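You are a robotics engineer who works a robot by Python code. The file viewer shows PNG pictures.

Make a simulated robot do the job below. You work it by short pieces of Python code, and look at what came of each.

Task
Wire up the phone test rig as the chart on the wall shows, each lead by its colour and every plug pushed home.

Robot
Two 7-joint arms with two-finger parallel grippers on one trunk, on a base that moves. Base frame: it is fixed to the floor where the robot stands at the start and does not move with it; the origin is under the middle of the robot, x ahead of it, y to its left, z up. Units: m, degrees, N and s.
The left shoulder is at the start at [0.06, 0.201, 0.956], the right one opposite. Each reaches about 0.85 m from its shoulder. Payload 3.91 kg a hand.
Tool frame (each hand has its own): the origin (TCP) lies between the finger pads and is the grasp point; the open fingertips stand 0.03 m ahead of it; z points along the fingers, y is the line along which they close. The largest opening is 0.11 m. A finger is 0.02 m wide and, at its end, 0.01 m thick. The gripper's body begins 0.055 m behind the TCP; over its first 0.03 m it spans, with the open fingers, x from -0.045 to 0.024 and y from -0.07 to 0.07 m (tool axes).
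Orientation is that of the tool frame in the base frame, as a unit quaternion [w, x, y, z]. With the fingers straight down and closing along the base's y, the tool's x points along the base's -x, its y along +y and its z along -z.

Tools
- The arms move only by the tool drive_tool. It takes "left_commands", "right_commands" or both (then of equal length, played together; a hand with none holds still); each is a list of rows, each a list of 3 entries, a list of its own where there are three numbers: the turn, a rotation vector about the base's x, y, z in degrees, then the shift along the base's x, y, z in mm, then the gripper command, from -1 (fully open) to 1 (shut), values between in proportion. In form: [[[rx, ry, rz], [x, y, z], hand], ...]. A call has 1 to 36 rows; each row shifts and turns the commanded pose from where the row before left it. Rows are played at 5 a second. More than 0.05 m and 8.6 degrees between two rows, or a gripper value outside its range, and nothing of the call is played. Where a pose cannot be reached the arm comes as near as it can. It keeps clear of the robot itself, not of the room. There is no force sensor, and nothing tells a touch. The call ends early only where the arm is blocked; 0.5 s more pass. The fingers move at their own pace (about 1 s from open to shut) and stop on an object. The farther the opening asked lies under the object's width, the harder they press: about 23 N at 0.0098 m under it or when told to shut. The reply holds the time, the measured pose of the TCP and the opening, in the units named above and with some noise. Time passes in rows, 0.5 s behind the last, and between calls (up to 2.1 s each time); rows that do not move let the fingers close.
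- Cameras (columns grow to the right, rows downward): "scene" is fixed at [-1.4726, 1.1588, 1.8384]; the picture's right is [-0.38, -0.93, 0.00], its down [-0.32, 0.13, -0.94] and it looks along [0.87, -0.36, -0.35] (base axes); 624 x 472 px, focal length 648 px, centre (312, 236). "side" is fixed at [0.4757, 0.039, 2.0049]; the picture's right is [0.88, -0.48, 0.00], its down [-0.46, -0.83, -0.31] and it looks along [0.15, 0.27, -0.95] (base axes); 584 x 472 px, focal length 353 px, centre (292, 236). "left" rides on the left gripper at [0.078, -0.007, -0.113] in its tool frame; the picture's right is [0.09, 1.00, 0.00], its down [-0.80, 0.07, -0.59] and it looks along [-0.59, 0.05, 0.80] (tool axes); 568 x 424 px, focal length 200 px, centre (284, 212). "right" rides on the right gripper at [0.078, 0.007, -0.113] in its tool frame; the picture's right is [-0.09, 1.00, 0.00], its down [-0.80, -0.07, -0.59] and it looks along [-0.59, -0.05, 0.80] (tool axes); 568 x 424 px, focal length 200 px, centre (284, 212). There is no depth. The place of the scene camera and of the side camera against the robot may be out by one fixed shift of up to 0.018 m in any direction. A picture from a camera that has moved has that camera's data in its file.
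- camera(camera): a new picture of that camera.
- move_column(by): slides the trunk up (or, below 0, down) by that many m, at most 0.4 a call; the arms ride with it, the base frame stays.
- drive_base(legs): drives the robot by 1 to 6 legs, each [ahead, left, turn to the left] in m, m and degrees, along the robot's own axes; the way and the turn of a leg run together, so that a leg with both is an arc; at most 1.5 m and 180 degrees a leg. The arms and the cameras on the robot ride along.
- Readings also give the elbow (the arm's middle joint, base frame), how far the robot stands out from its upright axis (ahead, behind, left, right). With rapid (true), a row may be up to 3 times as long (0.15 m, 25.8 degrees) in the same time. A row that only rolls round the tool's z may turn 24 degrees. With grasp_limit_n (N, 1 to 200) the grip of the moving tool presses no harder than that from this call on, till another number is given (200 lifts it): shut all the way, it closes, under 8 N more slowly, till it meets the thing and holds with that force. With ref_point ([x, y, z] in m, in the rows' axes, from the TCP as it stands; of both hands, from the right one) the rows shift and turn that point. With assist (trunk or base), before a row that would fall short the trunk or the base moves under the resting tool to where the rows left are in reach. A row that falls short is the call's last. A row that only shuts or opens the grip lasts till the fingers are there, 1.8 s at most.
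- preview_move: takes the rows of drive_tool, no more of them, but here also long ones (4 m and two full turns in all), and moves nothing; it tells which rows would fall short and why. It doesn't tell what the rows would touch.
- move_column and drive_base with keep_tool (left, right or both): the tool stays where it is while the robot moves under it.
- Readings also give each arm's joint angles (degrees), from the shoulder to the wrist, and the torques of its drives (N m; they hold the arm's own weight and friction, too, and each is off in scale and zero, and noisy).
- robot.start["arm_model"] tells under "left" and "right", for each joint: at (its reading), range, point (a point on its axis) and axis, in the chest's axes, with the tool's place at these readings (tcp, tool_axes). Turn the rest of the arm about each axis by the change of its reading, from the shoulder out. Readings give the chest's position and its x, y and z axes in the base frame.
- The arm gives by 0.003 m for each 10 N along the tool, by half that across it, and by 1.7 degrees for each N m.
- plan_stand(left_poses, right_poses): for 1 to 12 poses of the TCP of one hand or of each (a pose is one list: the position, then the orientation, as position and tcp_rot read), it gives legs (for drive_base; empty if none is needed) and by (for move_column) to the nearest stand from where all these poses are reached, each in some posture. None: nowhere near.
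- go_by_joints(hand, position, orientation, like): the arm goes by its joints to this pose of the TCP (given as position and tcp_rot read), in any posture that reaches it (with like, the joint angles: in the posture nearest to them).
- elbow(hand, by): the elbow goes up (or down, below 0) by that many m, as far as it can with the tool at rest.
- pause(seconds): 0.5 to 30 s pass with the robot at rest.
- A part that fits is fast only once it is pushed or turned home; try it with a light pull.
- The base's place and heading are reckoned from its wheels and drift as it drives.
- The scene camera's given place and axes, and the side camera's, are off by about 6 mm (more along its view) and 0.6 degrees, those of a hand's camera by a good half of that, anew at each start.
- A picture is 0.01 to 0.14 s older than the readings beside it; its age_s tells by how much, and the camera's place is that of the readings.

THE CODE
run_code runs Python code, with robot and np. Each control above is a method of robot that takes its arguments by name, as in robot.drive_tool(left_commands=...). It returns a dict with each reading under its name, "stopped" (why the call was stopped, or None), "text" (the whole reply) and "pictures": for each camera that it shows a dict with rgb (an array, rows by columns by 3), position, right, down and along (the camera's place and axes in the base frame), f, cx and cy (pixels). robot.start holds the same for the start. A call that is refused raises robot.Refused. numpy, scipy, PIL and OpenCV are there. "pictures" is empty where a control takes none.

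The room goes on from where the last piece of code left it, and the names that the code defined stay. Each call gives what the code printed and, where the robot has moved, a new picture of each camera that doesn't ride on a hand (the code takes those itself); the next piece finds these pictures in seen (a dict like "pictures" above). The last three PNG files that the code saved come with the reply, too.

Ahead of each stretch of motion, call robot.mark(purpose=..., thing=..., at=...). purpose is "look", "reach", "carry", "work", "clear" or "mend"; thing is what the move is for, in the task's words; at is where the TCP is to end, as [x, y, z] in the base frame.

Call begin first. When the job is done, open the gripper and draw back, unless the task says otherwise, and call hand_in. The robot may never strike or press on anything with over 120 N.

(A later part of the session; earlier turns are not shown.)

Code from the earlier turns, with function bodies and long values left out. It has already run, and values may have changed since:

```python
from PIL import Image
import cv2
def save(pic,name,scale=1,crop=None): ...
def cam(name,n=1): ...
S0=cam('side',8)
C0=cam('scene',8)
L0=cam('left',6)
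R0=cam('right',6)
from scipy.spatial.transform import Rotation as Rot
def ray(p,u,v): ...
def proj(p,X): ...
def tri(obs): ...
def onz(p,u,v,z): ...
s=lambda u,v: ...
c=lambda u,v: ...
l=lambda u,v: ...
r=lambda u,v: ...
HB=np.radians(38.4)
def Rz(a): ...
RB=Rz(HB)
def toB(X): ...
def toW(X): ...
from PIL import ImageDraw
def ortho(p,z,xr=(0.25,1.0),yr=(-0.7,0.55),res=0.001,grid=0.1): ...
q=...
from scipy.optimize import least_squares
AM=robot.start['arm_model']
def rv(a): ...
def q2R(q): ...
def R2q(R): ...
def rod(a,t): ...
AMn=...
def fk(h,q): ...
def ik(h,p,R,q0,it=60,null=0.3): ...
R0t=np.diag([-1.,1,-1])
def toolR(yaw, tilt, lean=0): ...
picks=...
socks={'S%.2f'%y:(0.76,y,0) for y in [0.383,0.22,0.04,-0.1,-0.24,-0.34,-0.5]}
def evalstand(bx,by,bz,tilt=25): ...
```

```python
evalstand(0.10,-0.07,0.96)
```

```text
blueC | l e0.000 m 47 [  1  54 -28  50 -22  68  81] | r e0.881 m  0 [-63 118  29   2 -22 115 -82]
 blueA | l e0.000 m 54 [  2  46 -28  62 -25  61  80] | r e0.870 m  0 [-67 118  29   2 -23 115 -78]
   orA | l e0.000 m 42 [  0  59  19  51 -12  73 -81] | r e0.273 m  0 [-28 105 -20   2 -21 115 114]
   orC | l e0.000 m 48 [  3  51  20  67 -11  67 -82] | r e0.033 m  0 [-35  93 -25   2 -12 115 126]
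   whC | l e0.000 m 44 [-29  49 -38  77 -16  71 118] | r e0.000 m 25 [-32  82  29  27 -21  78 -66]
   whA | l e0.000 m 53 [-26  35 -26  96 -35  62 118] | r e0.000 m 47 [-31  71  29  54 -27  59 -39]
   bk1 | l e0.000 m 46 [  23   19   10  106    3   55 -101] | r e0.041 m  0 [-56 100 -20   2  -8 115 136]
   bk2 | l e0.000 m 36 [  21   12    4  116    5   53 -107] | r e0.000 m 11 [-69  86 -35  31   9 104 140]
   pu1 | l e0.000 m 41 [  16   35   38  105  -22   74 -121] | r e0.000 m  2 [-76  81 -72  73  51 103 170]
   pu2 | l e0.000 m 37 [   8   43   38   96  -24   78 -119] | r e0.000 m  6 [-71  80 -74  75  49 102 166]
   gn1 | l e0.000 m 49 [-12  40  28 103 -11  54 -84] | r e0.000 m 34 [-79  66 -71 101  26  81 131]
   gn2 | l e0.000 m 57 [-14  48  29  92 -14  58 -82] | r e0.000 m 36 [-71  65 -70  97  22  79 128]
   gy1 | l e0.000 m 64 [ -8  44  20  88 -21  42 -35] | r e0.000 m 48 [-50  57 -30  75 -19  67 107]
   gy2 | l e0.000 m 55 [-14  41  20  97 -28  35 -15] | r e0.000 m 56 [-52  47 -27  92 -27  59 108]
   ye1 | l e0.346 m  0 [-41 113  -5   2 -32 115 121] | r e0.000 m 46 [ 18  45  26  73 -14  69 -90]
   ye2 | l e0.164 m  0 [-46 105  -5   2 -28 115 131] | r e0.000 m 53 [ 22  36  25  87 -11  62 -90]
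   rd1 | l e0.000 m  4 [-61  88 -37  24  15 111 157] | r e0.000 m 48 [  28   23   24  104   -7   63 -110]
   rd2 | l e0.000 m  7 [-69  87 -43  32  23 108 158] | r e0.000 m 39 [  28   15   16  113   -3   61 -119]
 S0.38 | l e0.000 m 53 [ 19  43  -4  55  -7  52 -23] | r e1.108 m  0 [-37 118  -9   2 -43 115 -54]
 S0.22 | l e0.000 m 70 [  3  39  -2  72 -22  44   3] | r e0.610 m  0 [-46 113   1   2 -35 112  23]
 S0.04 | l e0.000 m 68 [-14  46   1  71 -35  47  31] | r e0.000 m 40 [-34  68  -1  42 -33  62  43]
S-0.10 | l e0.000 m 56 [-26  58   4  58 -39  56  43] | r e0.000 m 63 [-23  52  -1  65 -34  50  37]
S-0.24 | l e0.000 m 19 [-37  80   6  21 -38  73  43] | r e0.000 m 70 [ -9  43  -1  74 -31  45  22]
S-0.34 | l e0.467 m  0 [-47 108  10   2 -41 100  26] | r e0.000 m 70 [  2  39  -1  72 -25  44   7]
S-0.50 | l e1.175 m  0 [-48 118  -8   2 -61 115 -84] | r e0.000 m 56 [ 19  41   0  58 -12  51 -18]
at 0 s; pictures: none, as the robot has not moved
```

```python
th=np.radians(38.5); V=np.array([[np.sin(th)/th,-(1-np.cos(th))/th],[(1-np.cos(th))/th,np.sin(th)/th]])
tg=toW([0.10,-0.08,0])[:2]; al=np.linalg.solve(V,tg); print(tg,al)
robot.mark(purpose='reach',thing='the leads on the bench',at=list(toW([0.513,-0.245,0.994])))
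ST=robot.drive_base(legs=[[float(al[0]),float(al[1]),38.5]])
print(ST['text'])
L1=cam('left',4);R1=cam('right',4)
save(L1,'a.png',2);save(R1,'b.png',2)
```

```text
[ 0.1281 -0.0006] [ 0.123  -0.0436]
t: 2.2
left_position: [0.1084, 0.5757, 1.0226]
left_tcp_rot: [-0.001, -0.331, 0.944, 0.0]
left_opening: 0.1099
left_joint angles: [20.3, 1.6, -8.6, 87.4, -17.4, 81.5, -27.7]
left_joint torques: [-2.2, -8.34, 1.73, -6.64, -0.26, -0.01, 0.1]
left_elbow: [-0.0158, 0.2937, 1.2712]
right_position: [0.5558, 0.1289, 0.9953]
right_tcp_rot: [-0.001, -0.331, 0.944, 0.0]
right_opening: 0.11
right_joint angles: [-14.5, 14.0, 4.9, 97.4, -20.6, 76.6, 25.5]
right_joint torques: [-2.31, -11.68, 2.72, -5.94, 0.06, -0.15, -0.07]
right_elbow: [0.42, -0.1447, 1.2726]
trunk travel left (down, up): [-0.4, 0.19]
robot x, y, heading: [0.1285, 0.0001, 38.6]
stands out: [0.463, 0.287, 0.534, 0.365]
chest position: [0.13, -0.0003, 0.9585]
chest axes: [[0.7818, 0.6235, -0.0005], [-0.6235, 0.7818, -0.0003], [0.0002, 0.0006, 1.0]]
at 2 s; pictures: scene, side, a.png, b.png
```

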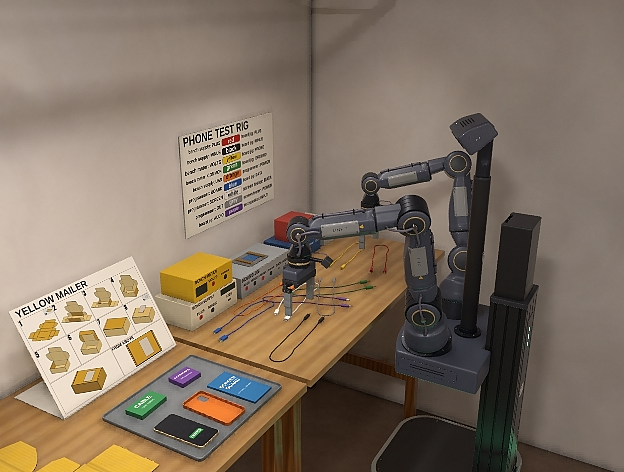

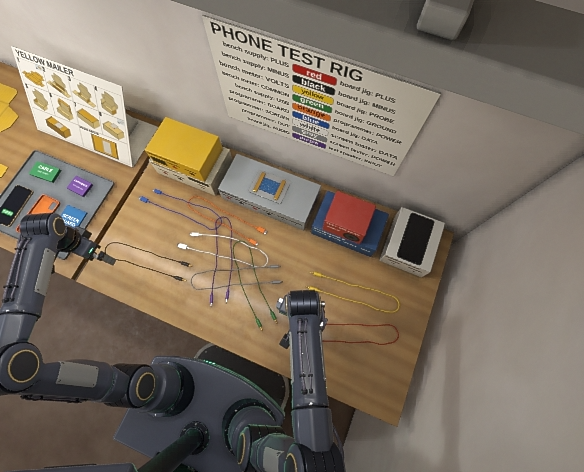

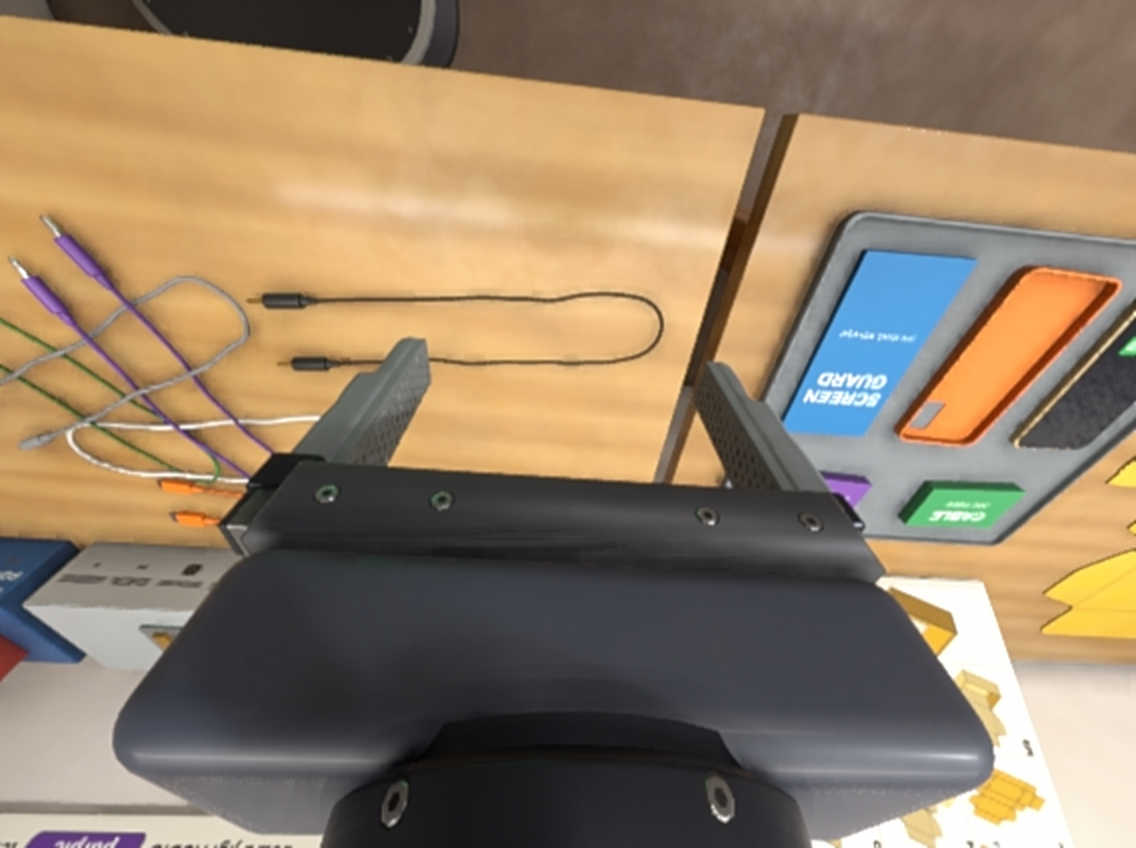

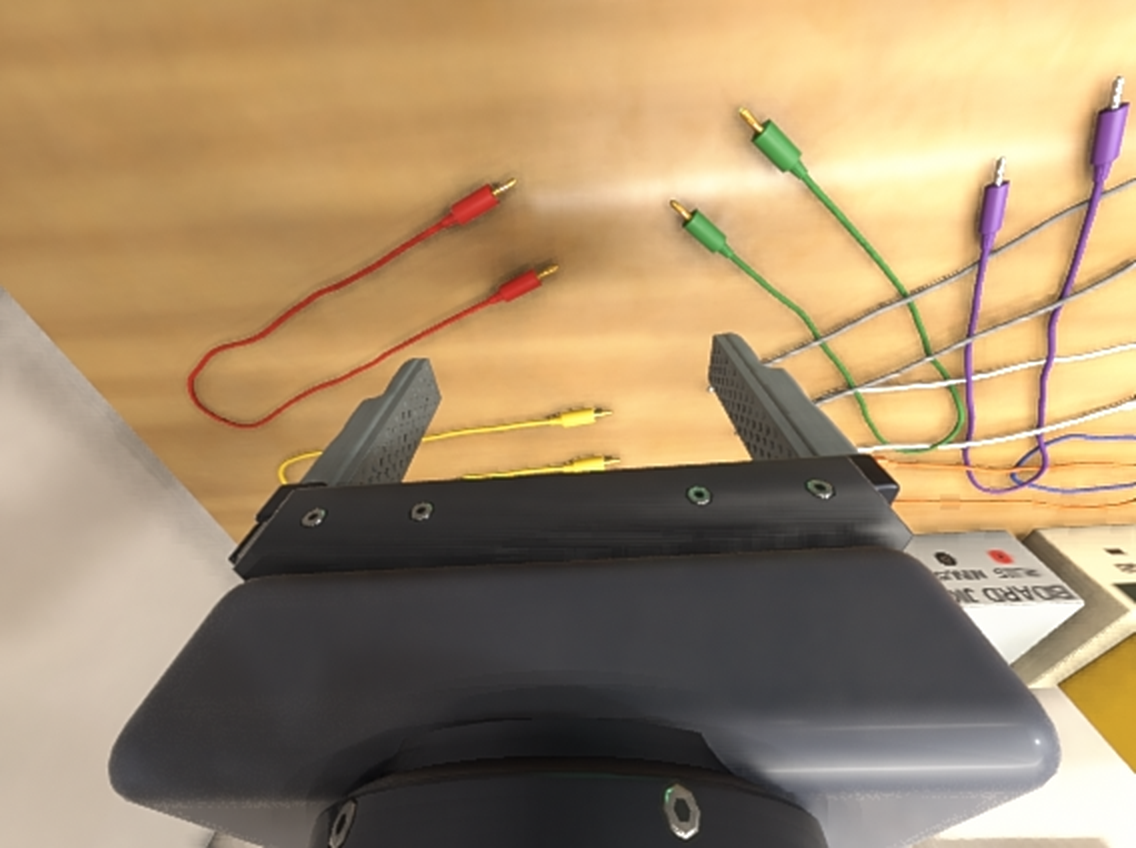

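```python
def camR(p): return np.stack([p['right'],p['down'],p['along']],1)
for st,p,h in [(robot.start,L0,'left'),(ST,L1,'left'),(robot.start,R0,'right'),(ST,R1,'right')]:
    R=q2R(st[h+'_tcp_rot']); print(h,st[h+'_position'],st[h+'_tcp_rot'],R.T@(p['position']-st[h+'_position']),(R.T@camR(p)).T.ravel())
    Cx=np.array(st['chest axes']).T; P,Q,_,_=fk(h,st[h+'_joint angles']); print('   fk',Cx@P+st['chest position'],R.T@(p['position']-(Cx@P+st['chest position'])))
print(ST['right_joint angles'],ST['chest position'])
save(R1,'a.png',5,(300,20,568,260))
save(seen['side'],'b.png',8,(170,180,330,340))
```

```text
left [0.3422, 0.4637, 1.0226] [-0.001, -0.001, 1.0, 0.0] [ 0.0793 -0.0069 -0.1117] [ 0.087   0.9962 -0.0006 -0.8002  0.0694 -0.5957 -0.5934  0.0523  0.8031]
   fk [0.3421 0.4636 1.0211] [ 0.0793 -0.0068 -0.1132]
left [0.1084, 0.5757, 1.0226] [-0.001, -0.331, 0.944, 0.0] [ 0.0778 -0.0049 -0.1132] [ 0.0866  0.9962  0.0008 -0.8002  0.0701 -0.5956 -0.5935  0.051   0.8033]
   fk [0.1079 0.5747 1.0213] [ 0.0768 -0.0045 -0.1145]
right [0.4134, -0.1645, 0.994] [0.0, 0.0, 1.0, 0.0] [ 0.0762  0.0074 -0.1134] [-0.0879  0.9961 -0.0006 -0.8007 -0.0709 -0.5948 -0.5926 -0.0517  0.8038]
   fk [ 0.4139 -0.1644  0.9935] [ 0.0767  0.0073 -0.1139]
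right [0.5558, 0.1289, 0.9953] [-0.001, -0.331, 0.944, 0.0] [ 0.0781  0.0065 -0.1128] [-0.0896  0.9959  0.0021 -0.801  -0.0708 -0.5944 -0.5918 -0.055   0.8041]
   fk [0.5539 0.1281 0.9936] [ 0.0761  0.0059 -0.1145]
[-14.5, 14.0, 4.9, 97.4, -20.6, 76.6, 25.5] [0.13, -0.0003, 0.9585]
at 2 s; pictures: a.png, b.png
```

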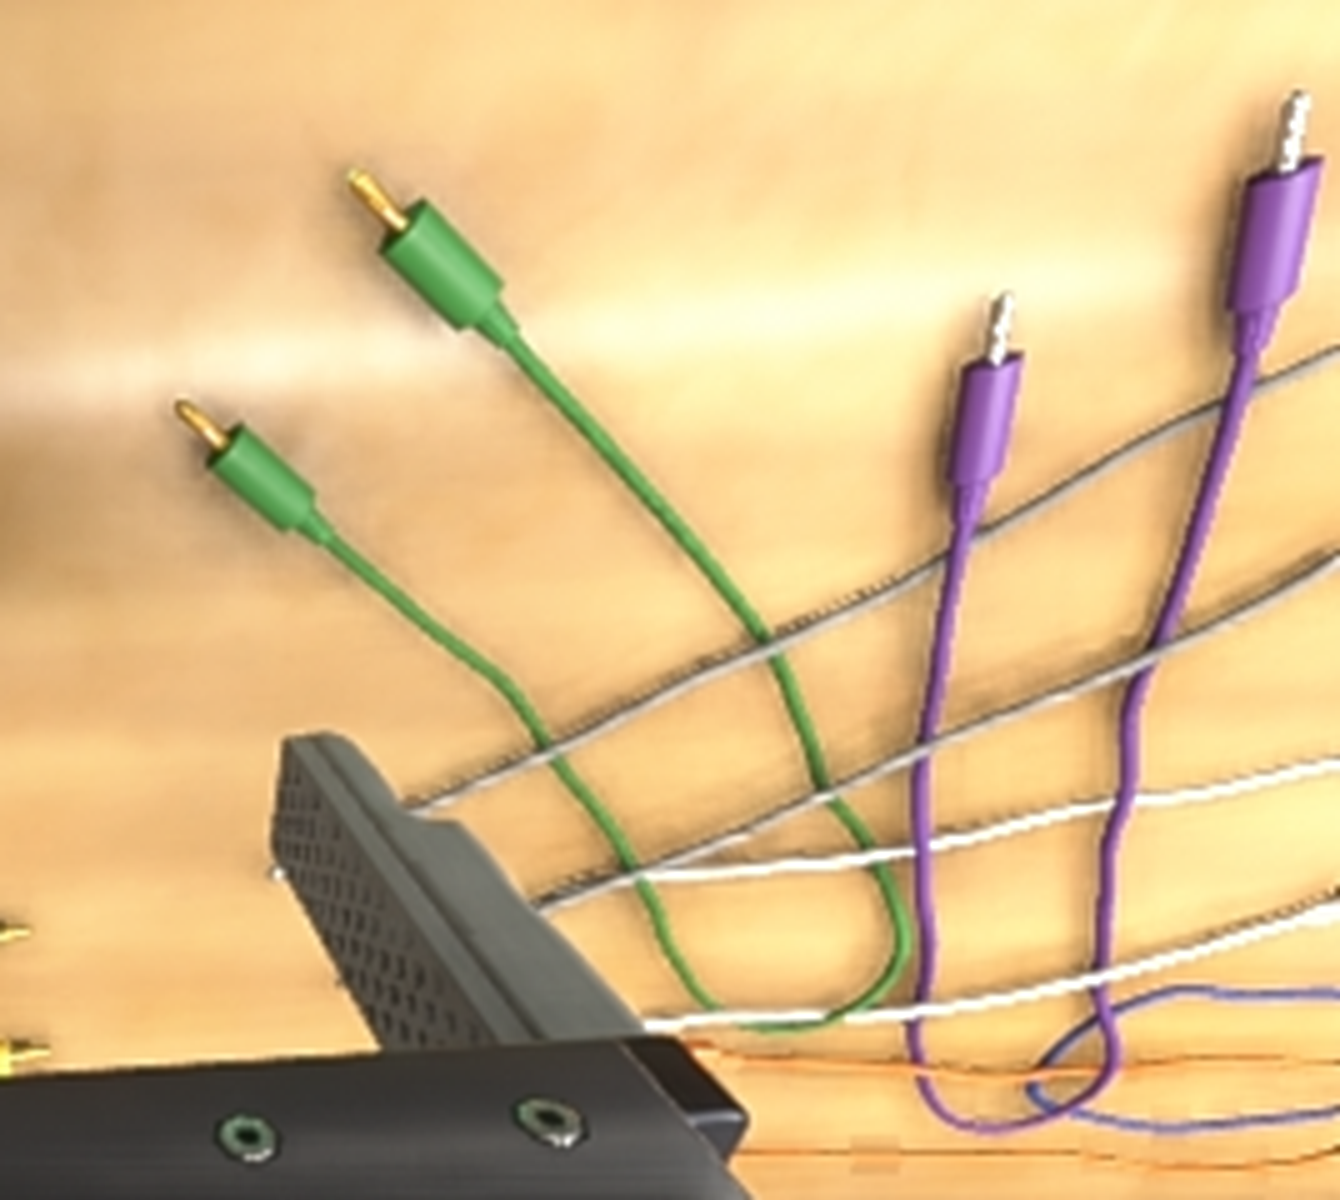

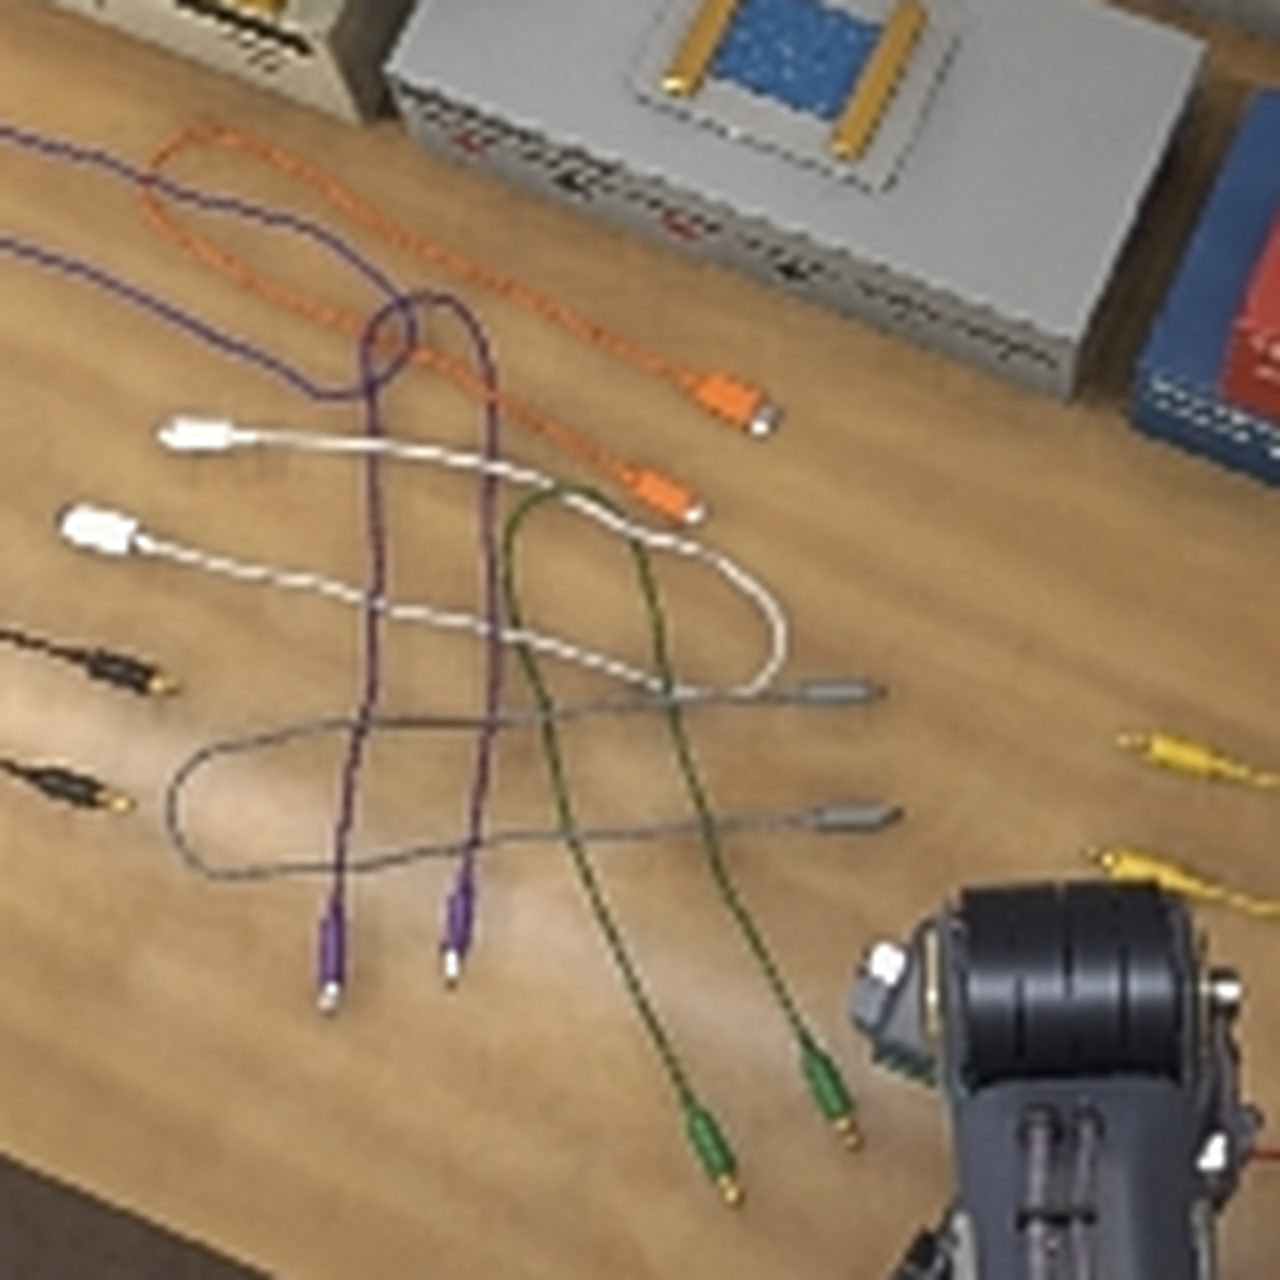

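```python
def zoom(p,u0,v0,w,h,sc,marks=None,grid=5):
    im=Image.fromarray(np.clip(p['rgb'],0,255).astype('uint8')).crop((u0,v0,u0+w,v0+h)).resize((w*sc,h*sc),Image.BICUBIC)
    d=ImageDraw.Draw(im)
    for u in range(int(np.ceil(u0/grid))*grid,u0+w,grid):
        d.line([((u-u0)*sc,0),((u-u0)*sc,6)],fill=(0,255,255))
        if u%(2*grid)==0: d.text(((u-u0)*sc-8,7),str(u),fill=(0,255,255))
    for v in range(int(np.ceil(v0/grid))*grid,v0+h,grid):
        d.line([(0,(v-v0)*sc),(6,(v-v0)*sc)],fill=(0,255,255))
        if v%(2*grid)==0: d.text((8,(v-v0)*sc-5),str(v),fill=(0,255,255))
    if marks is not None:
        for m in marks:
            x,y=(m[0]-u0)*sc,(m[1]-v0)*sc; d.line([(x-5,y),(x+5,y)],fill=(255,0,255)); d.line([(x,y-5),(x,y+5)],fill=(255,0,255))
    return im
def tile(ims,name,cols=2):
    w=max(i.width for i in ims);h=max(i.height for i in ims);rows=(len(ims)+cols-1)//cols
    T=Image.new('RGB',(w*cols,h*rows))
    for k,i in enumerate(ims): T.paste(i,((k%cols)*w,(k//cols)*h))
    T.save(name)
def orth(M):
    U,_,Vt=np.linalg.svd(M);return U@Vt
HC={'left':dict(t=np.array([0.078,-0.007,-0.113]),R=orth(np.array([[0.087,0.9962,0],[-0.8002,0.0698,-0.5957],[-0.5934,0.0517,0.8032]]).T)),
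    'right':dict(t=np.array([0.078,0.007,-0.113]),R=orth(np.array([[-0.088,0.996,0],[-0.8008,-0.0708,-0.5946],[-0.5923,-0.0525,0.8039]]).T))}
def toolcam(h):
    return dict(position=HC[h]['t'],right=HC[h]['R'][:,0],down=HC[h]['R'][:,1],along=HC[h]['R'][:,2],f=199.9,cx=284.,cy=212.)
ims=[]
for h,p in [('left',L1),('right',R1)]:
    for sg in [-1,1]:
        pts=[[0.01,sg*0.055,0.03],[-0.01,sg*0.055,0.03],[0.01,sg*0.065,0.03],[0.01,sg*0.055,0.0],[-0.01,sg*0.055,0.0]]
        uv=proj(toolcam(h),pts); print(h,sg,uv.ravel())
        ims.append(zoom(p,int(uv[0,0])-30,int(uv[0,1])-10,60,50,12,uv))
tile(ims,'a.png')
```

```text
left -1 [213.6804 167.3396 216.6394 189.9959 200.358  166.2705 200.5063 186.7445 205.0856 211.6474]
left 1 [354.4815 178.6385 347.5284 199.7498 366.7814 179.6255 367.124  199.2478 357.9985 222.1656]
right -1 [213.6722 178.9692 220.6305 200.0625 201.3824 179.9679 201.0469 199.5788 210.1758 222.4816]
right 1 [354.4286 167.5317 351.4986 190.1873 367.7535 166.449  367.6339 186.9204 363.087  211.831 ]
at 2 s; pictures: a.png
```

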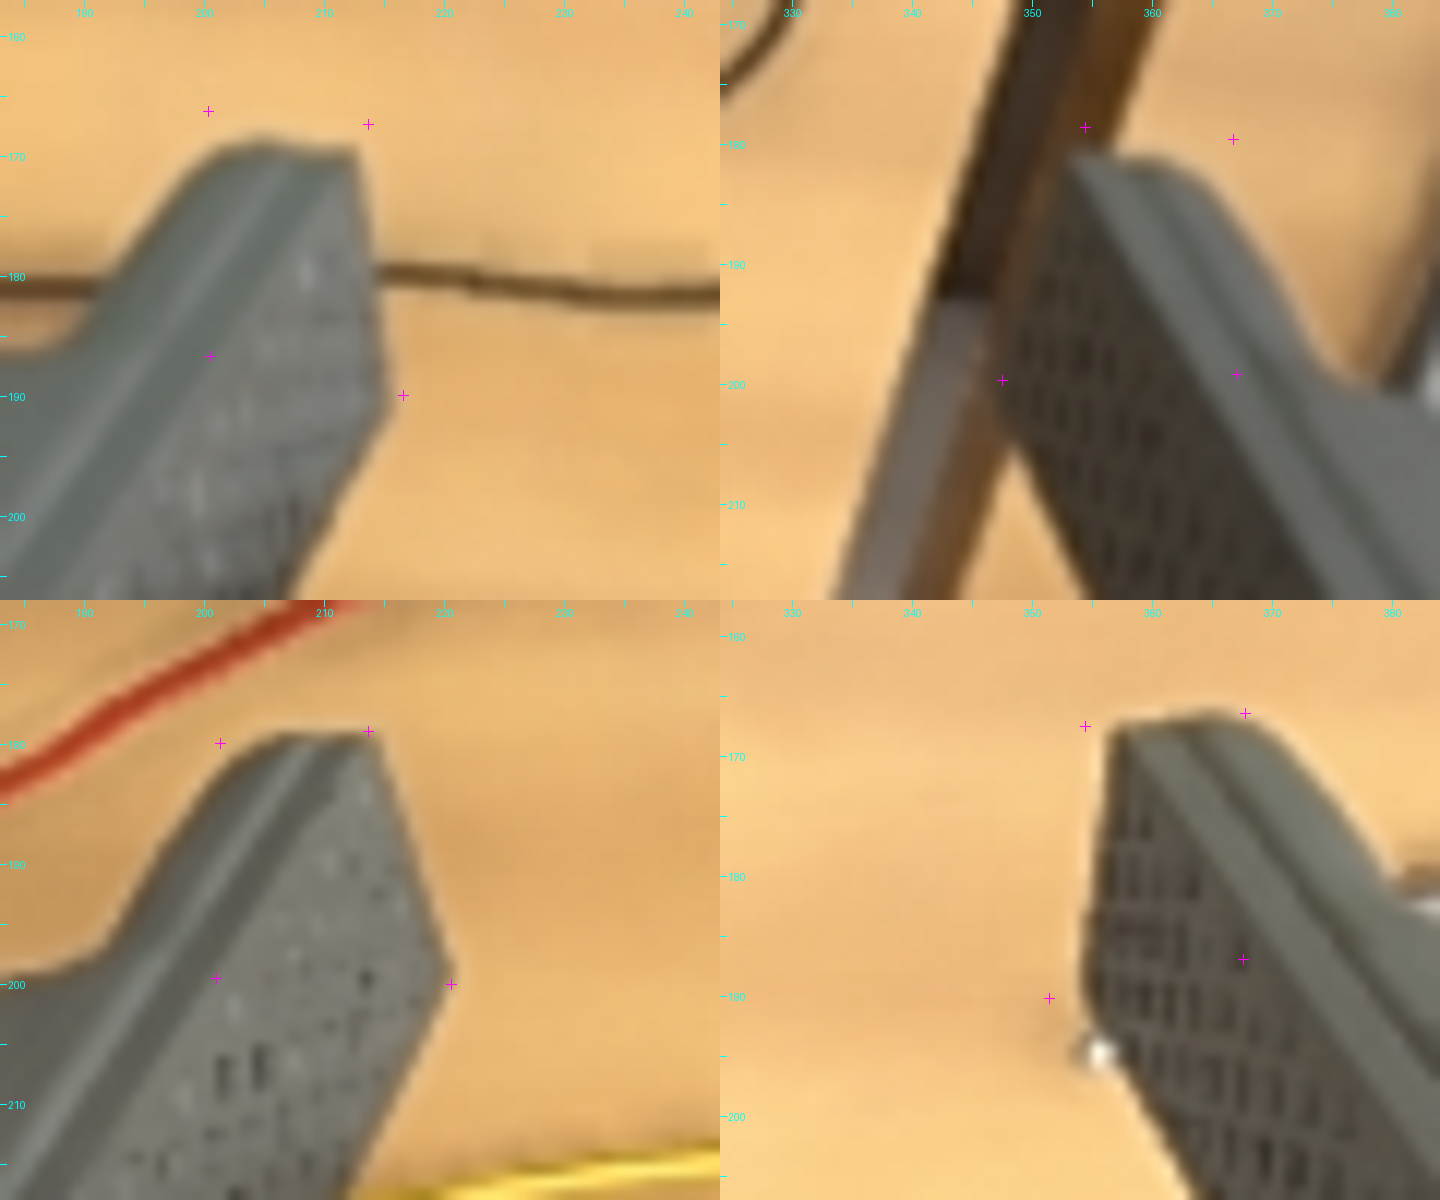

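```python
from scipy.interpolate import CubicSpline, PchipInterpolator
KC=np.array([0.01,0,0.03])   # lowest finger corner in the tool frame
CMD={}
def fromreading(st,h):
    return toB(st[h+'_position']),RB.T@q2R(st[h+'_tcp_rot'])
for h,p in [('left',L1),('right',R1)]:
    P,R=fromreading(ST,h); Pc=toB(p['position'])-R@HC[h]['t']
    CMD[h]=dict(p=(P+Pc)/2,a=np.array([0.2,0,0.]),o=0.11)
    print(h,P,Pc,np.degrees(Rot.from_matrix(R@toolR(0.2,0).T).as_rotvec()))
def pose(pt,a,o,ref=KC):
    a=np.array(list(a)+[0]*(3-len(a)),float)
    return dict(p=np.array(pt,float)-toolR(*a)@ref,a=a,o=o)
def at(h,ref=KC): return CMD[h]['p']+toolR(*CMD[h]['a'])@ref
def plan(h,wps,v=0.2,w=38,nmin=2,start=None,ease=True):
    # smooth path of the finger corner through the waypoints
    ps=[start or CMD[h]]+list(wps)
    Y=np.array([np.r_[q['p']+toolR(*q['a'])@KC,q['a'],q['o']] for q in ps])
    dt=[max(np.linalg.norm(Y[i+1,:3]-Y[i,:3])/ps[i+1].get('v',v),np.linalg.norm(Y[i+1,3:6]-Y[i,3:6])/w,abs(Y[i+1,6]-Y[i,6])/0.11,0.02) for i in range(len(ps)-1)]
    T=np.r_[0,np.cumsum(dt)]; f=PchipInterpolator(T,Y) if len(ps)>2 else (lambda t:Y[0]+np.outer(t/T[-1],Y[1]-Y[0]))
    n=max(nmin,int(np.ceil(T[-1]/0.2))+(1 if ease else 0))
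    while True:
        wts=np.ones(n)
        if ease and n>=3: wts[0]=0.55;wts[-1]=0.45
        y=f(np.cumsum(wts)/wts.sum()*T[-1]); y[-1]=Y[-1]
        out=[pose(r_[:3],r_[3:6],r_[6]) for r_ in y]
        rows=torows(ps[0],out)
        if max(np.linalg.norm(r_[0]) for r_ in rows)<8.5 and max(np.linalg.norm(r_[1]) for r_ in rows)<49: return out
        n+=1
def torows(p0,seq):
    rows=[]
    for q in seq:
        r_=toW(np.degrees(Rot.from_matrix(toolR(*q['a'])@toolR(*p0['a']).T).as_rotvec()))
        rows.append([[float(x) for x in r_],[float(x) for x in toW(q['p']-p0['p'])*1000],float(np.clip(1-q['o']/0.055,-1,1))]);p0=q
    return rows
LOG=[]
def play(preview=False,quiet=False,kw={},**seqs):
    global ST
    n=max(len(s_) for s_ in seqs.values())
    seqs={h:list(s_)+[s_[-1]]*(n-len(s_)) for h,s_ in seqs.items()}
    args={h+'_commands':torows(CMD[h],s_) for h,s_ in seqs.items()}
    if preview:
        print(n,robot.preview_move(**args)['text']);return
    assert n<=36,n
    ST=robot.drive_tool(**args,**kw)
    if ST['stopped']: print('STOPPED',ST['stopped']); print(ST['text'])
    for h,s_ in seqs.items():
        CMD[h]=dict(s_[-1]); P,R=fromreading(ST,h)
        e=(P-CMD[h]['p'])*1000; er=np.degrees(Rot.from_matrix(R@toolR(*CMD[h]['a']).T).as_rotvec())
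        LOG.append((h,dict(CMD[h]),ST))
        if not quiet: print(h,'n',n,'t',ST['t'],'K',at(h),'err mm',e.round(1),'deg',er.round(2),'open',ST[h+'_opening'],'q',ST[h+'_joint angles'],'tq',ST[h+'_joint torques'])
    return ST
VIEWS=[]
def view(h,n=4):
    p=cam(h,n); p['h']=h; p['cmd']=dict(CMD[h]); p['st']=ST
    for k in ['position','right','down','along']: p[k]=toB(p[k])
    VIEWS.append(p); p['id']=len(VIEWS)-1
    return p
def mark(purpose,thing,q): robot.mark(purpose=purpose,thing=thing,at=[float(x) for x in toW(q['p'])])
vL=view('left');vR=view('right')
ZT=0.845
q=pose([0.627-0.003,-0.104+0.008,ZT+0.085],[-70,30],0.034)
seq=plan('right',[q]); play(preview=True,right=seq)
mark('reach','grey lead',q); play(right=seq)
v=view('right'); save(v,'a.png',2.5)
```

```text
left [0.4425 0.3838 1.0226] [0.4427 0.3859 1.0228] [0.0375 0.1082 0.045 ]
right [ 0.5156 -0.2442  0.9953] [ 0.5156 -0.2447  0.9951] [0.0375 0.1082 0.045 ]
12 every row is in reach
right n 12 t 5.7 K [ 0.624 -0.096  0.93 ] err mm [ 1.   1.8 -0.3] deg [-0.03  0.08  0.11] open 0.0336 q [-42.9, 51.1, -9.2, 66.6, -37.4, 86.3, 114.4] tq [-3.65, -20.58, 0.75, -6.18, -0.4, 0.01, -0.01]
at 6 s; pictures: scene, side, a.png
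```

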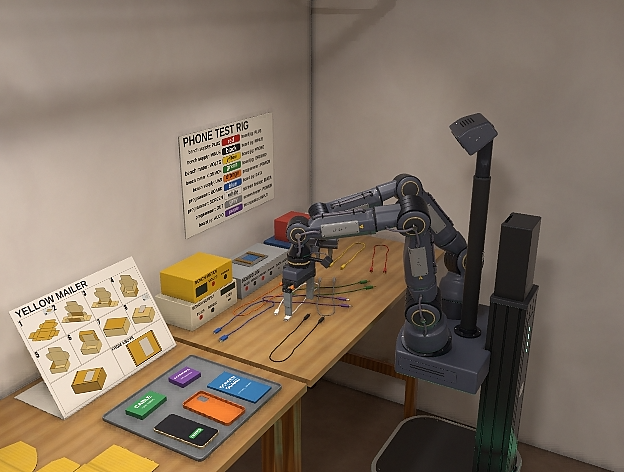

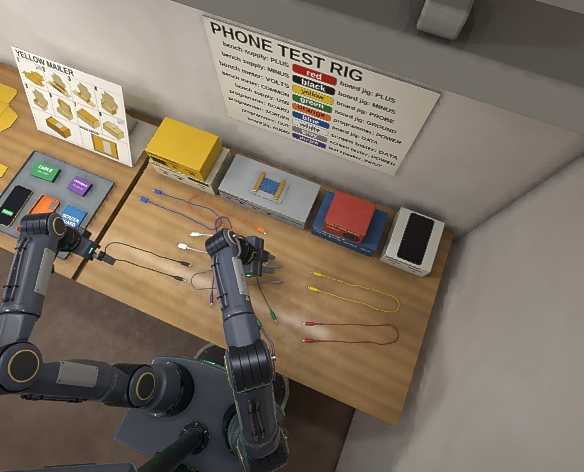

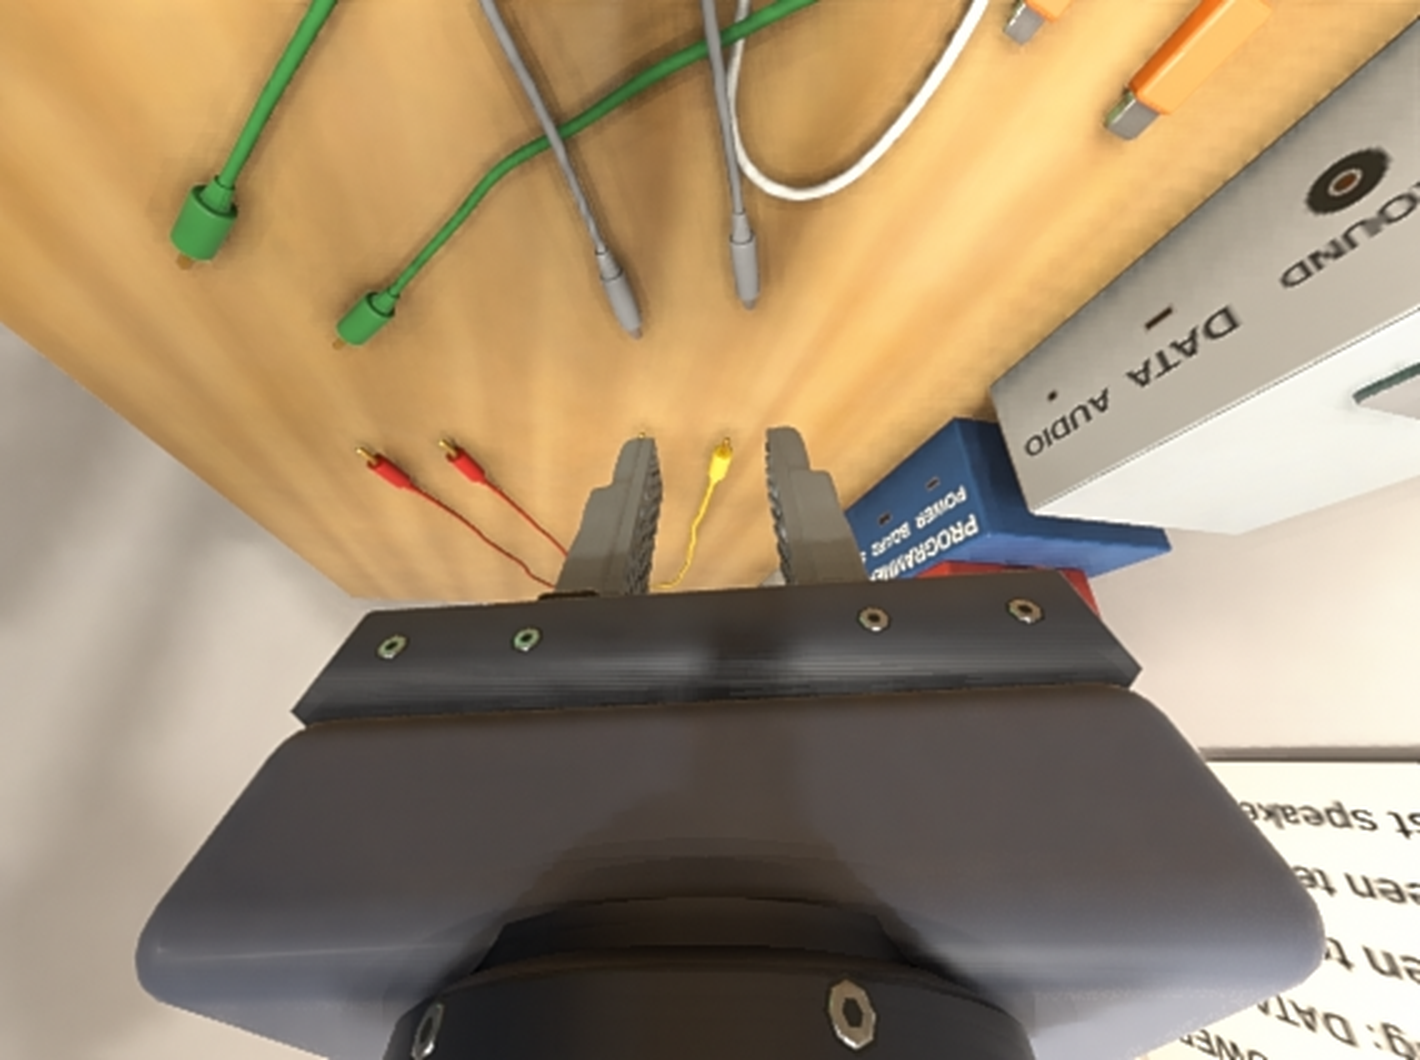

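```python
v2=v
tile([zoom(v2,235,80,80,60,9),zoom(v2,125,105,40,40,13),zoom(v2,135,165,70,40,10),zoom(v2,395,0,100,70,7)],'a.png')
tile([zoom(vR,215,80,70,75,7),zoom(vR,325,45,90,90,6),zoom(vR,270,195,50,45,12),zoom(v2,270,165,50,45,12)],'b.png')
```

```text
at 6 s; pictures: a.png, b.png
```

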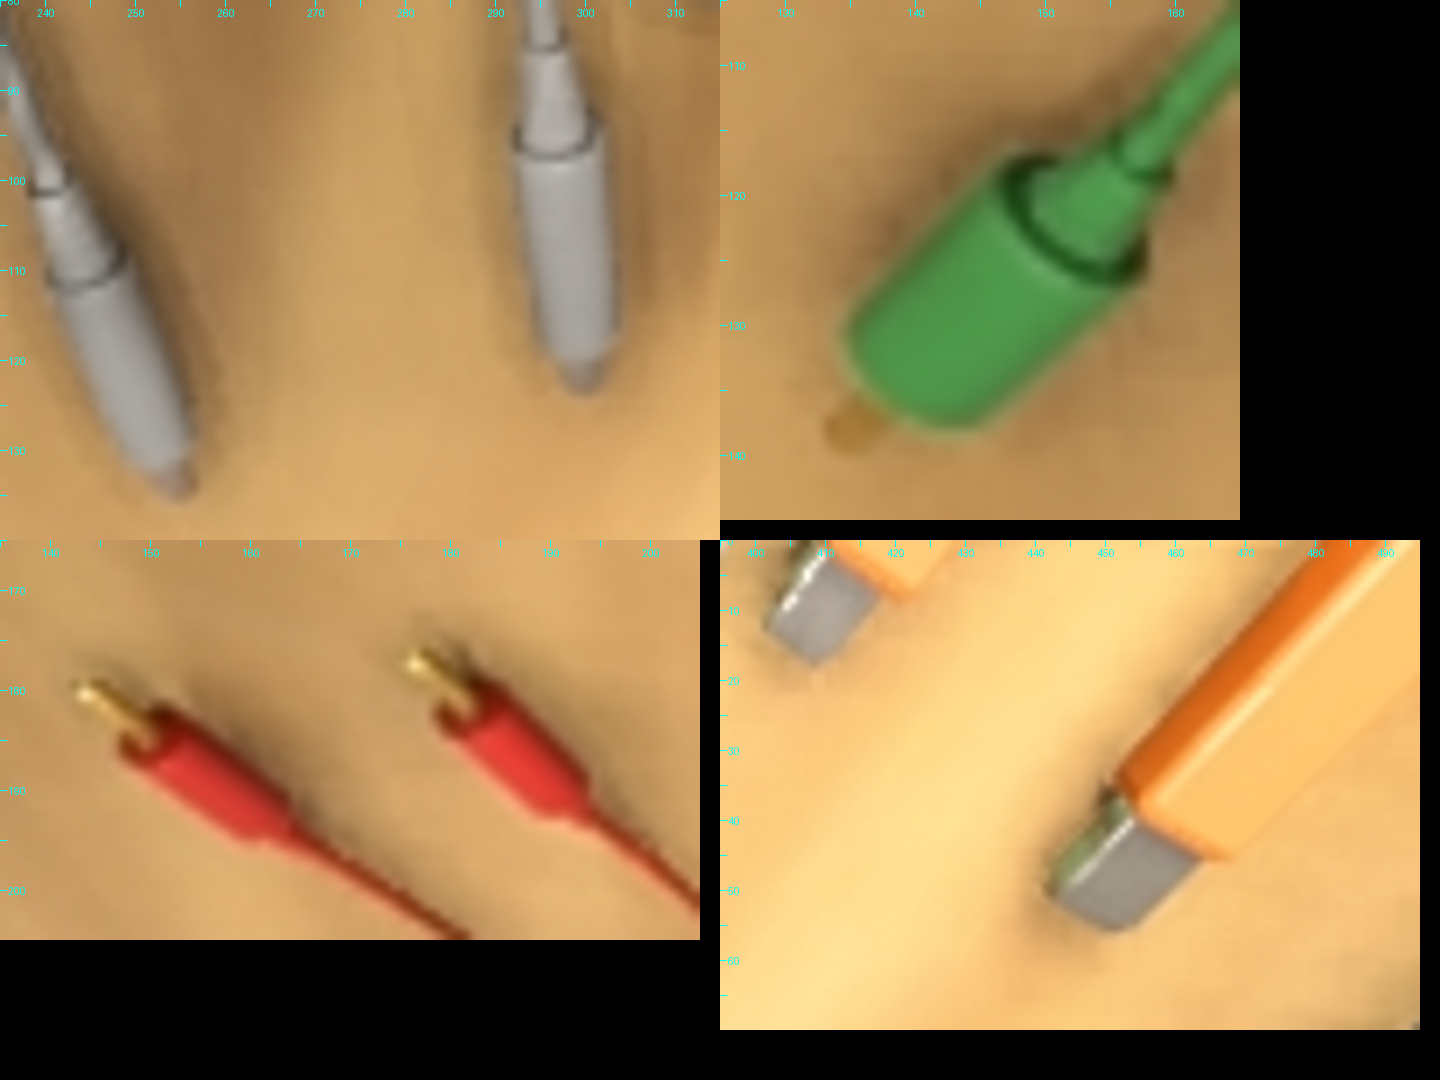

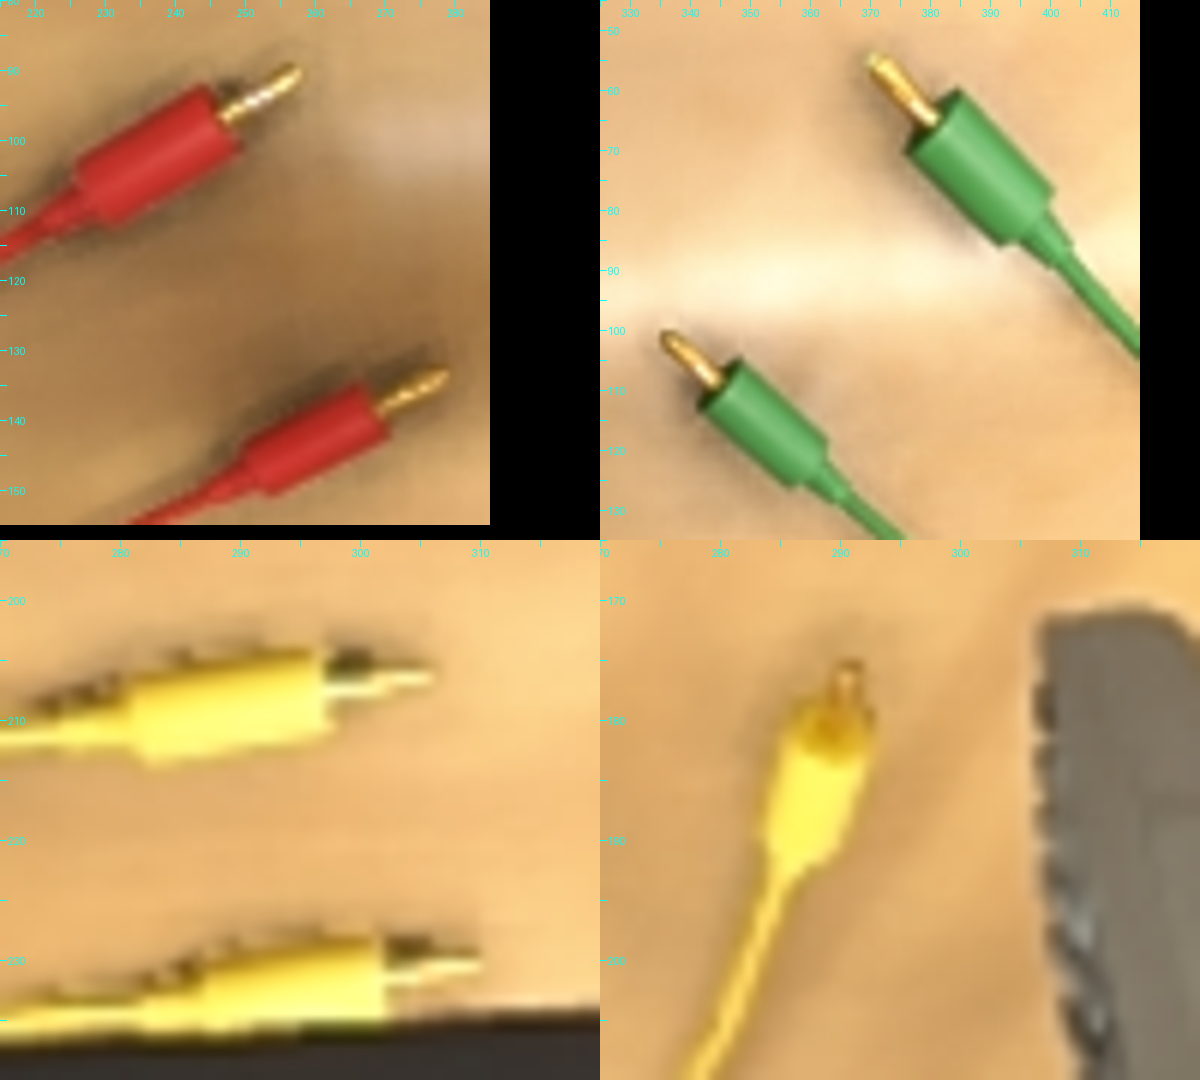

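```python
HC0={h:dict(HC[h]) for h in HC}
OFF={'left':np.zeros(3),'right':np.zeros(3)}
def prior(p):
    # best guess of the tool pose of a view from reading, camera place and command
    h=p['h'];P,R=fromreading(p['st'],h); Rc=orth(np.stack([p['right'],p['down'],p['along']],1))@HC0[h]['R'].T
    Rm=toolR(*p['cmd']['a']); Pc=p['position']-Rc@HC0[h]['t']
    return (P+Pc+2*(p['cmd']['p']+OFF[h]))/4, orth(R+Rc+Rm)
def mkcam(P,R,t,Rc):
    M=R@Rc; return dict(position=P+R@t,right=M[:,0],down=M[:,1],along=M[:,2],f=199.9,cx=284.,cy=212.)
def vcam(p):
    P,R=p['pose'] if 'pose' in p else prior(p)
    c_=mkcam(P,R,HC[p['h']]['t'],HC[p['h']]['R']); c_['rgb']=p['rgb']; return c_
OBS=[]  # (view id, name, u, v, sigma)
FOBS={'left':[([0.01,-0.055,0.03],212.75,169.4),([-0.01,-0.055,0.03],215.6,191.0),([0.01,0.055,0.03],352.9,180.5),([-0.01,0.055,0.03],346.1,200.9)],
 'right':[([0.01,-0.055,0.03],214.3,178.9),([-0.01,-0.055,0.03],221.2,199.7),([0.01,0.055,0.03],356.7,167.3),([-0.01,0.055,0.03],354.2,189.9)]}
PTS={}
def ba(extra=None,show=True):
    names=sorted({o[1] for o in OBS}); cnt={n:sum(o[1]==n for o in OBS) for n in names}
    names=[n for n in names if cnt[n]>=2 or n in PTS]; obs=[o for o in OBS if o[1] in names]
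    vids=sorted({o[0] for o in obs}); pri={i:prior(VIEWS[i]) for i in vids}
    X0=[PTS[n] if n in PTS else tri([(vcam(VIEWS[o[0]]),o[2],o[3]) for o in obs if o[1]==n])[0] for n in names]
    nv=len(vids); x0=np.r_[np.zeros(12+6*nv),np.ravel(X0)*1000]
    byv={i:[o for o in obs if o[0]==i] for i in vids}; ix={n:k for k,n in enumerate(names)}
    A={i:(np.array([ix[o[1]] for o in byv[i]]),np.array([o[2:4] for o in byv[i]]),np.array([o[4] for o in byv[i]])) for i in vids}
    def unpack(x):
        hc={h:dict(t=HC0[h]['t']+x[6*k:6*k+3]/1000,R=rv(np.radians(x[6*k+3:6*k+6]))@HC0[h]['R']) for k,h in enumerate(['left','right'])}
        po={i:(pri[i][0]+x[12+6*k:15+6*k]/1000,rv(np.radians(x[15+6*k:18+6*k]))@pri[i][1]) for k,i in enumerate(vids)}
        return hc,po,x[12+6*nv:].reshape(-1,3)/1000
    def res(x):
        hc,po,X=unpack(x); r_=[x[:12]/np.tile([2.5]*3+[0.35]*3,2),x[12:12+6*nv]/np.tile([0.6]*3+[0.08]*3,nv)]
        for h in hc:
            c_=mkcam(np.zeros(3),np.eye(3),hc[h]['t'],hc[h]['R']); r_.append((proj(c_,[f[0] for f in FOBS[h]])-[f[1:] for f in FOBS[h]]).ravel()/0.5)
        for i in vids:
            h=VIEWS[i]['h']; c_=mkcam(*po[i],hc[h]['t'],hc[h]['R']); r_.append(((proj(c_,X[A[i][0]])-A[i][1])/A[i][2][:,None]).ravel())
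        if extra: r_.append(np.array(extra(dict(zip(names,X)))))
        return np.concatenate(r_)
    sol=least_squares(res,x0,loss='soft_l1',f_scale=2)
    hc,po,X=unpack(sol.x); HC.update(hc)
    for i in vids: VIEWS[i]['pose']=po[i]
    sd=np.sqrt(np.diag(np.linalg.pinv(sol.jac.T@sol.jac)))
    for n,x_ in zip(names,X): PTS[n]=x_
    print('cost',round(sol.cost,1),'n',len(sol.fun)-len(x0),'hand-eye',sol.x[:12].round(2))
    if show:
        for k,n in enumerate(names): print('%10s'%n,X[k],sd[12+6*nv+3*k:15+6*nv+3*k].round(1),[(o[0],*np.round(proj(vcam(VIEWS[o[0]]),X[k])-o[2:4],1).tolist()) for o in obs if o[1]==n] if show==2 else '')
        for k,i in enumerate(vids): print('view',i,sol.x[12+6*k:18+6*k].round(2))
def ob(v,sig=0.4,**kw):
    global OBS
    for n,(a,b) in kw.items():
        OBS=[o for o in OBS if not(o[0]==v['id'] and o[1]==n)]; OBS.append((v['id'],n,a,b,sig))
ob(vR,rd2t=(256.8,90.6),rd2b=(246.5,96.8),rd1t=(277.5,133.8),rd1b=(269,138.6),gn2t=(336.7,101.5),gn1t=(371.5,55.3),ye1t=(308.8,230.5),ye1b=(302,230.9))
ob(v2,rd2t=(144,180.4),rd2b=(149.7,184.3),rd1t=(176.8,177.6),rd1b=(182,181.8),gn2t=(134.7,138),ye1t=(290.7,176.3),ye1b=(289.4,181))
ob(v2,0.8,gn1t=(73.6,105))
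ba(show=2)
```

```text
cost 5.2 n 24 hand-eye [ 1.41  0.75  0.06 -0.03  0.01 -0.04 -0.82 -0.7   1.69  0.18 -0.06  0.06]
      gn1t [ 0.4391 -0.1491  0.8449] [0.9 0.9 1.2] [(1, -0.1, 0.1), (2, -0.5, -0.1)]
      gn2t [ 0.478  -0.1819  0.8459] [0.8 0.8 1.2] [(1, 0.1, -0.2), (2, 0.2, 0.1)]
      rd1b [ 0.5127 -0.2649  0.8475] [0.8 0.9 1.5] [(1, -0.0, 0.1), (2, -0.1, -0.1)]
      rd1t [ 0.5076 -0.2536  0.848 ] [0.8 0.8 1.5] [(1, -0.0, 0.1), (2, -0.1, -0.1)]
      rd2b [ 0.4643 -0.2842  0.8469] [0.9 0.9 1.7] [(1, 0.1, -0.3), (2, 0.4, 0.2)]
      rd2t [ 0.4597 -0.2717  0.8476] [0.9 0.9 1.6] [(1, -0.1, 0.2), (2, -0.2, -0.1)]
      ye1b [ 0.6734 -0.2284  0.8476] [1.  1.  1.6] [(1, -0.0, 0.3), (2, -0.2, -0.2)]
      ye1t [ 0.6723 -0.2164  0.8474] [1.  1.  1.6] [(1, 0.0, -0.2), (2, 0.1, 0.1)]
view 1 [ 0.06 -0.02  0.04 -0.   -0.01 -0.  ]
view 2 [-0.06  0.02 -0.04  0.    0.01 -0.  ]
at 6 s; pictures: none, as the robot has not moved
```

```python
ZT=0.841
c2=vcam(v2)
for n,uv in dict(rear=(296.6,94.5),front=(299.2,117.5),tip=(299.8,121.8),r2=(244.3,108.8),f2=(252.7,128.8),t2=(254.6,133)).items(): print(n,onz(c2,*uv,ZT+0.0045))
a_=onz(c2,296.6,94.5,ZT+0.0045);b_=onz(c2,299.2,117.5,ZT+0.0045);d_=b_-a_;yaw=np.degrees(np.arctan2(d_[1],d_[0]));print(yaw,np.linalg.norm(d_))
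d_/=np.linalg.norm(d_)
K=b_-0.021*d_;K[2]=ZT+0.022
q=pose(K,[yaw,30],0.030); mark('reach','grey lead',q); play(right=plan('right',[q],v=0.12))
v3=view('right'); save(v3,'a.png',2.5); zoom(v3,244,120,80,100,12).save('b.png')
```

```text
rear [ 0.6382 -0.089   0.8455]
front [ 0.6491 -0.1126  0.8455]
tip [ 0.6516 -0.1177  0.8455]
r2 [ 0.5929 -0.1156  0.8455]
f2 [ 0.6042 -0.1388  0.8455]
t2 [ 0.607  -0.1443  0.8455]
-65.13811329435305 0.026069786078576743
right n 4 t 7.1 K [ 0.6403 -0.0936  0.863 ] err mm [-0.   0.6 -2. ] deg [-0.31  0.32 -0.21] open 0.0304 q [-40.7, 56.2, -9.5, 70.1, -39.2, 76.5, 114.6] tq [-4.24, -22.83, 0.81, -6.04, -0.35, 0.05, -0.02]
at 7 s; pictures: scene, side, a.png, b.png
```

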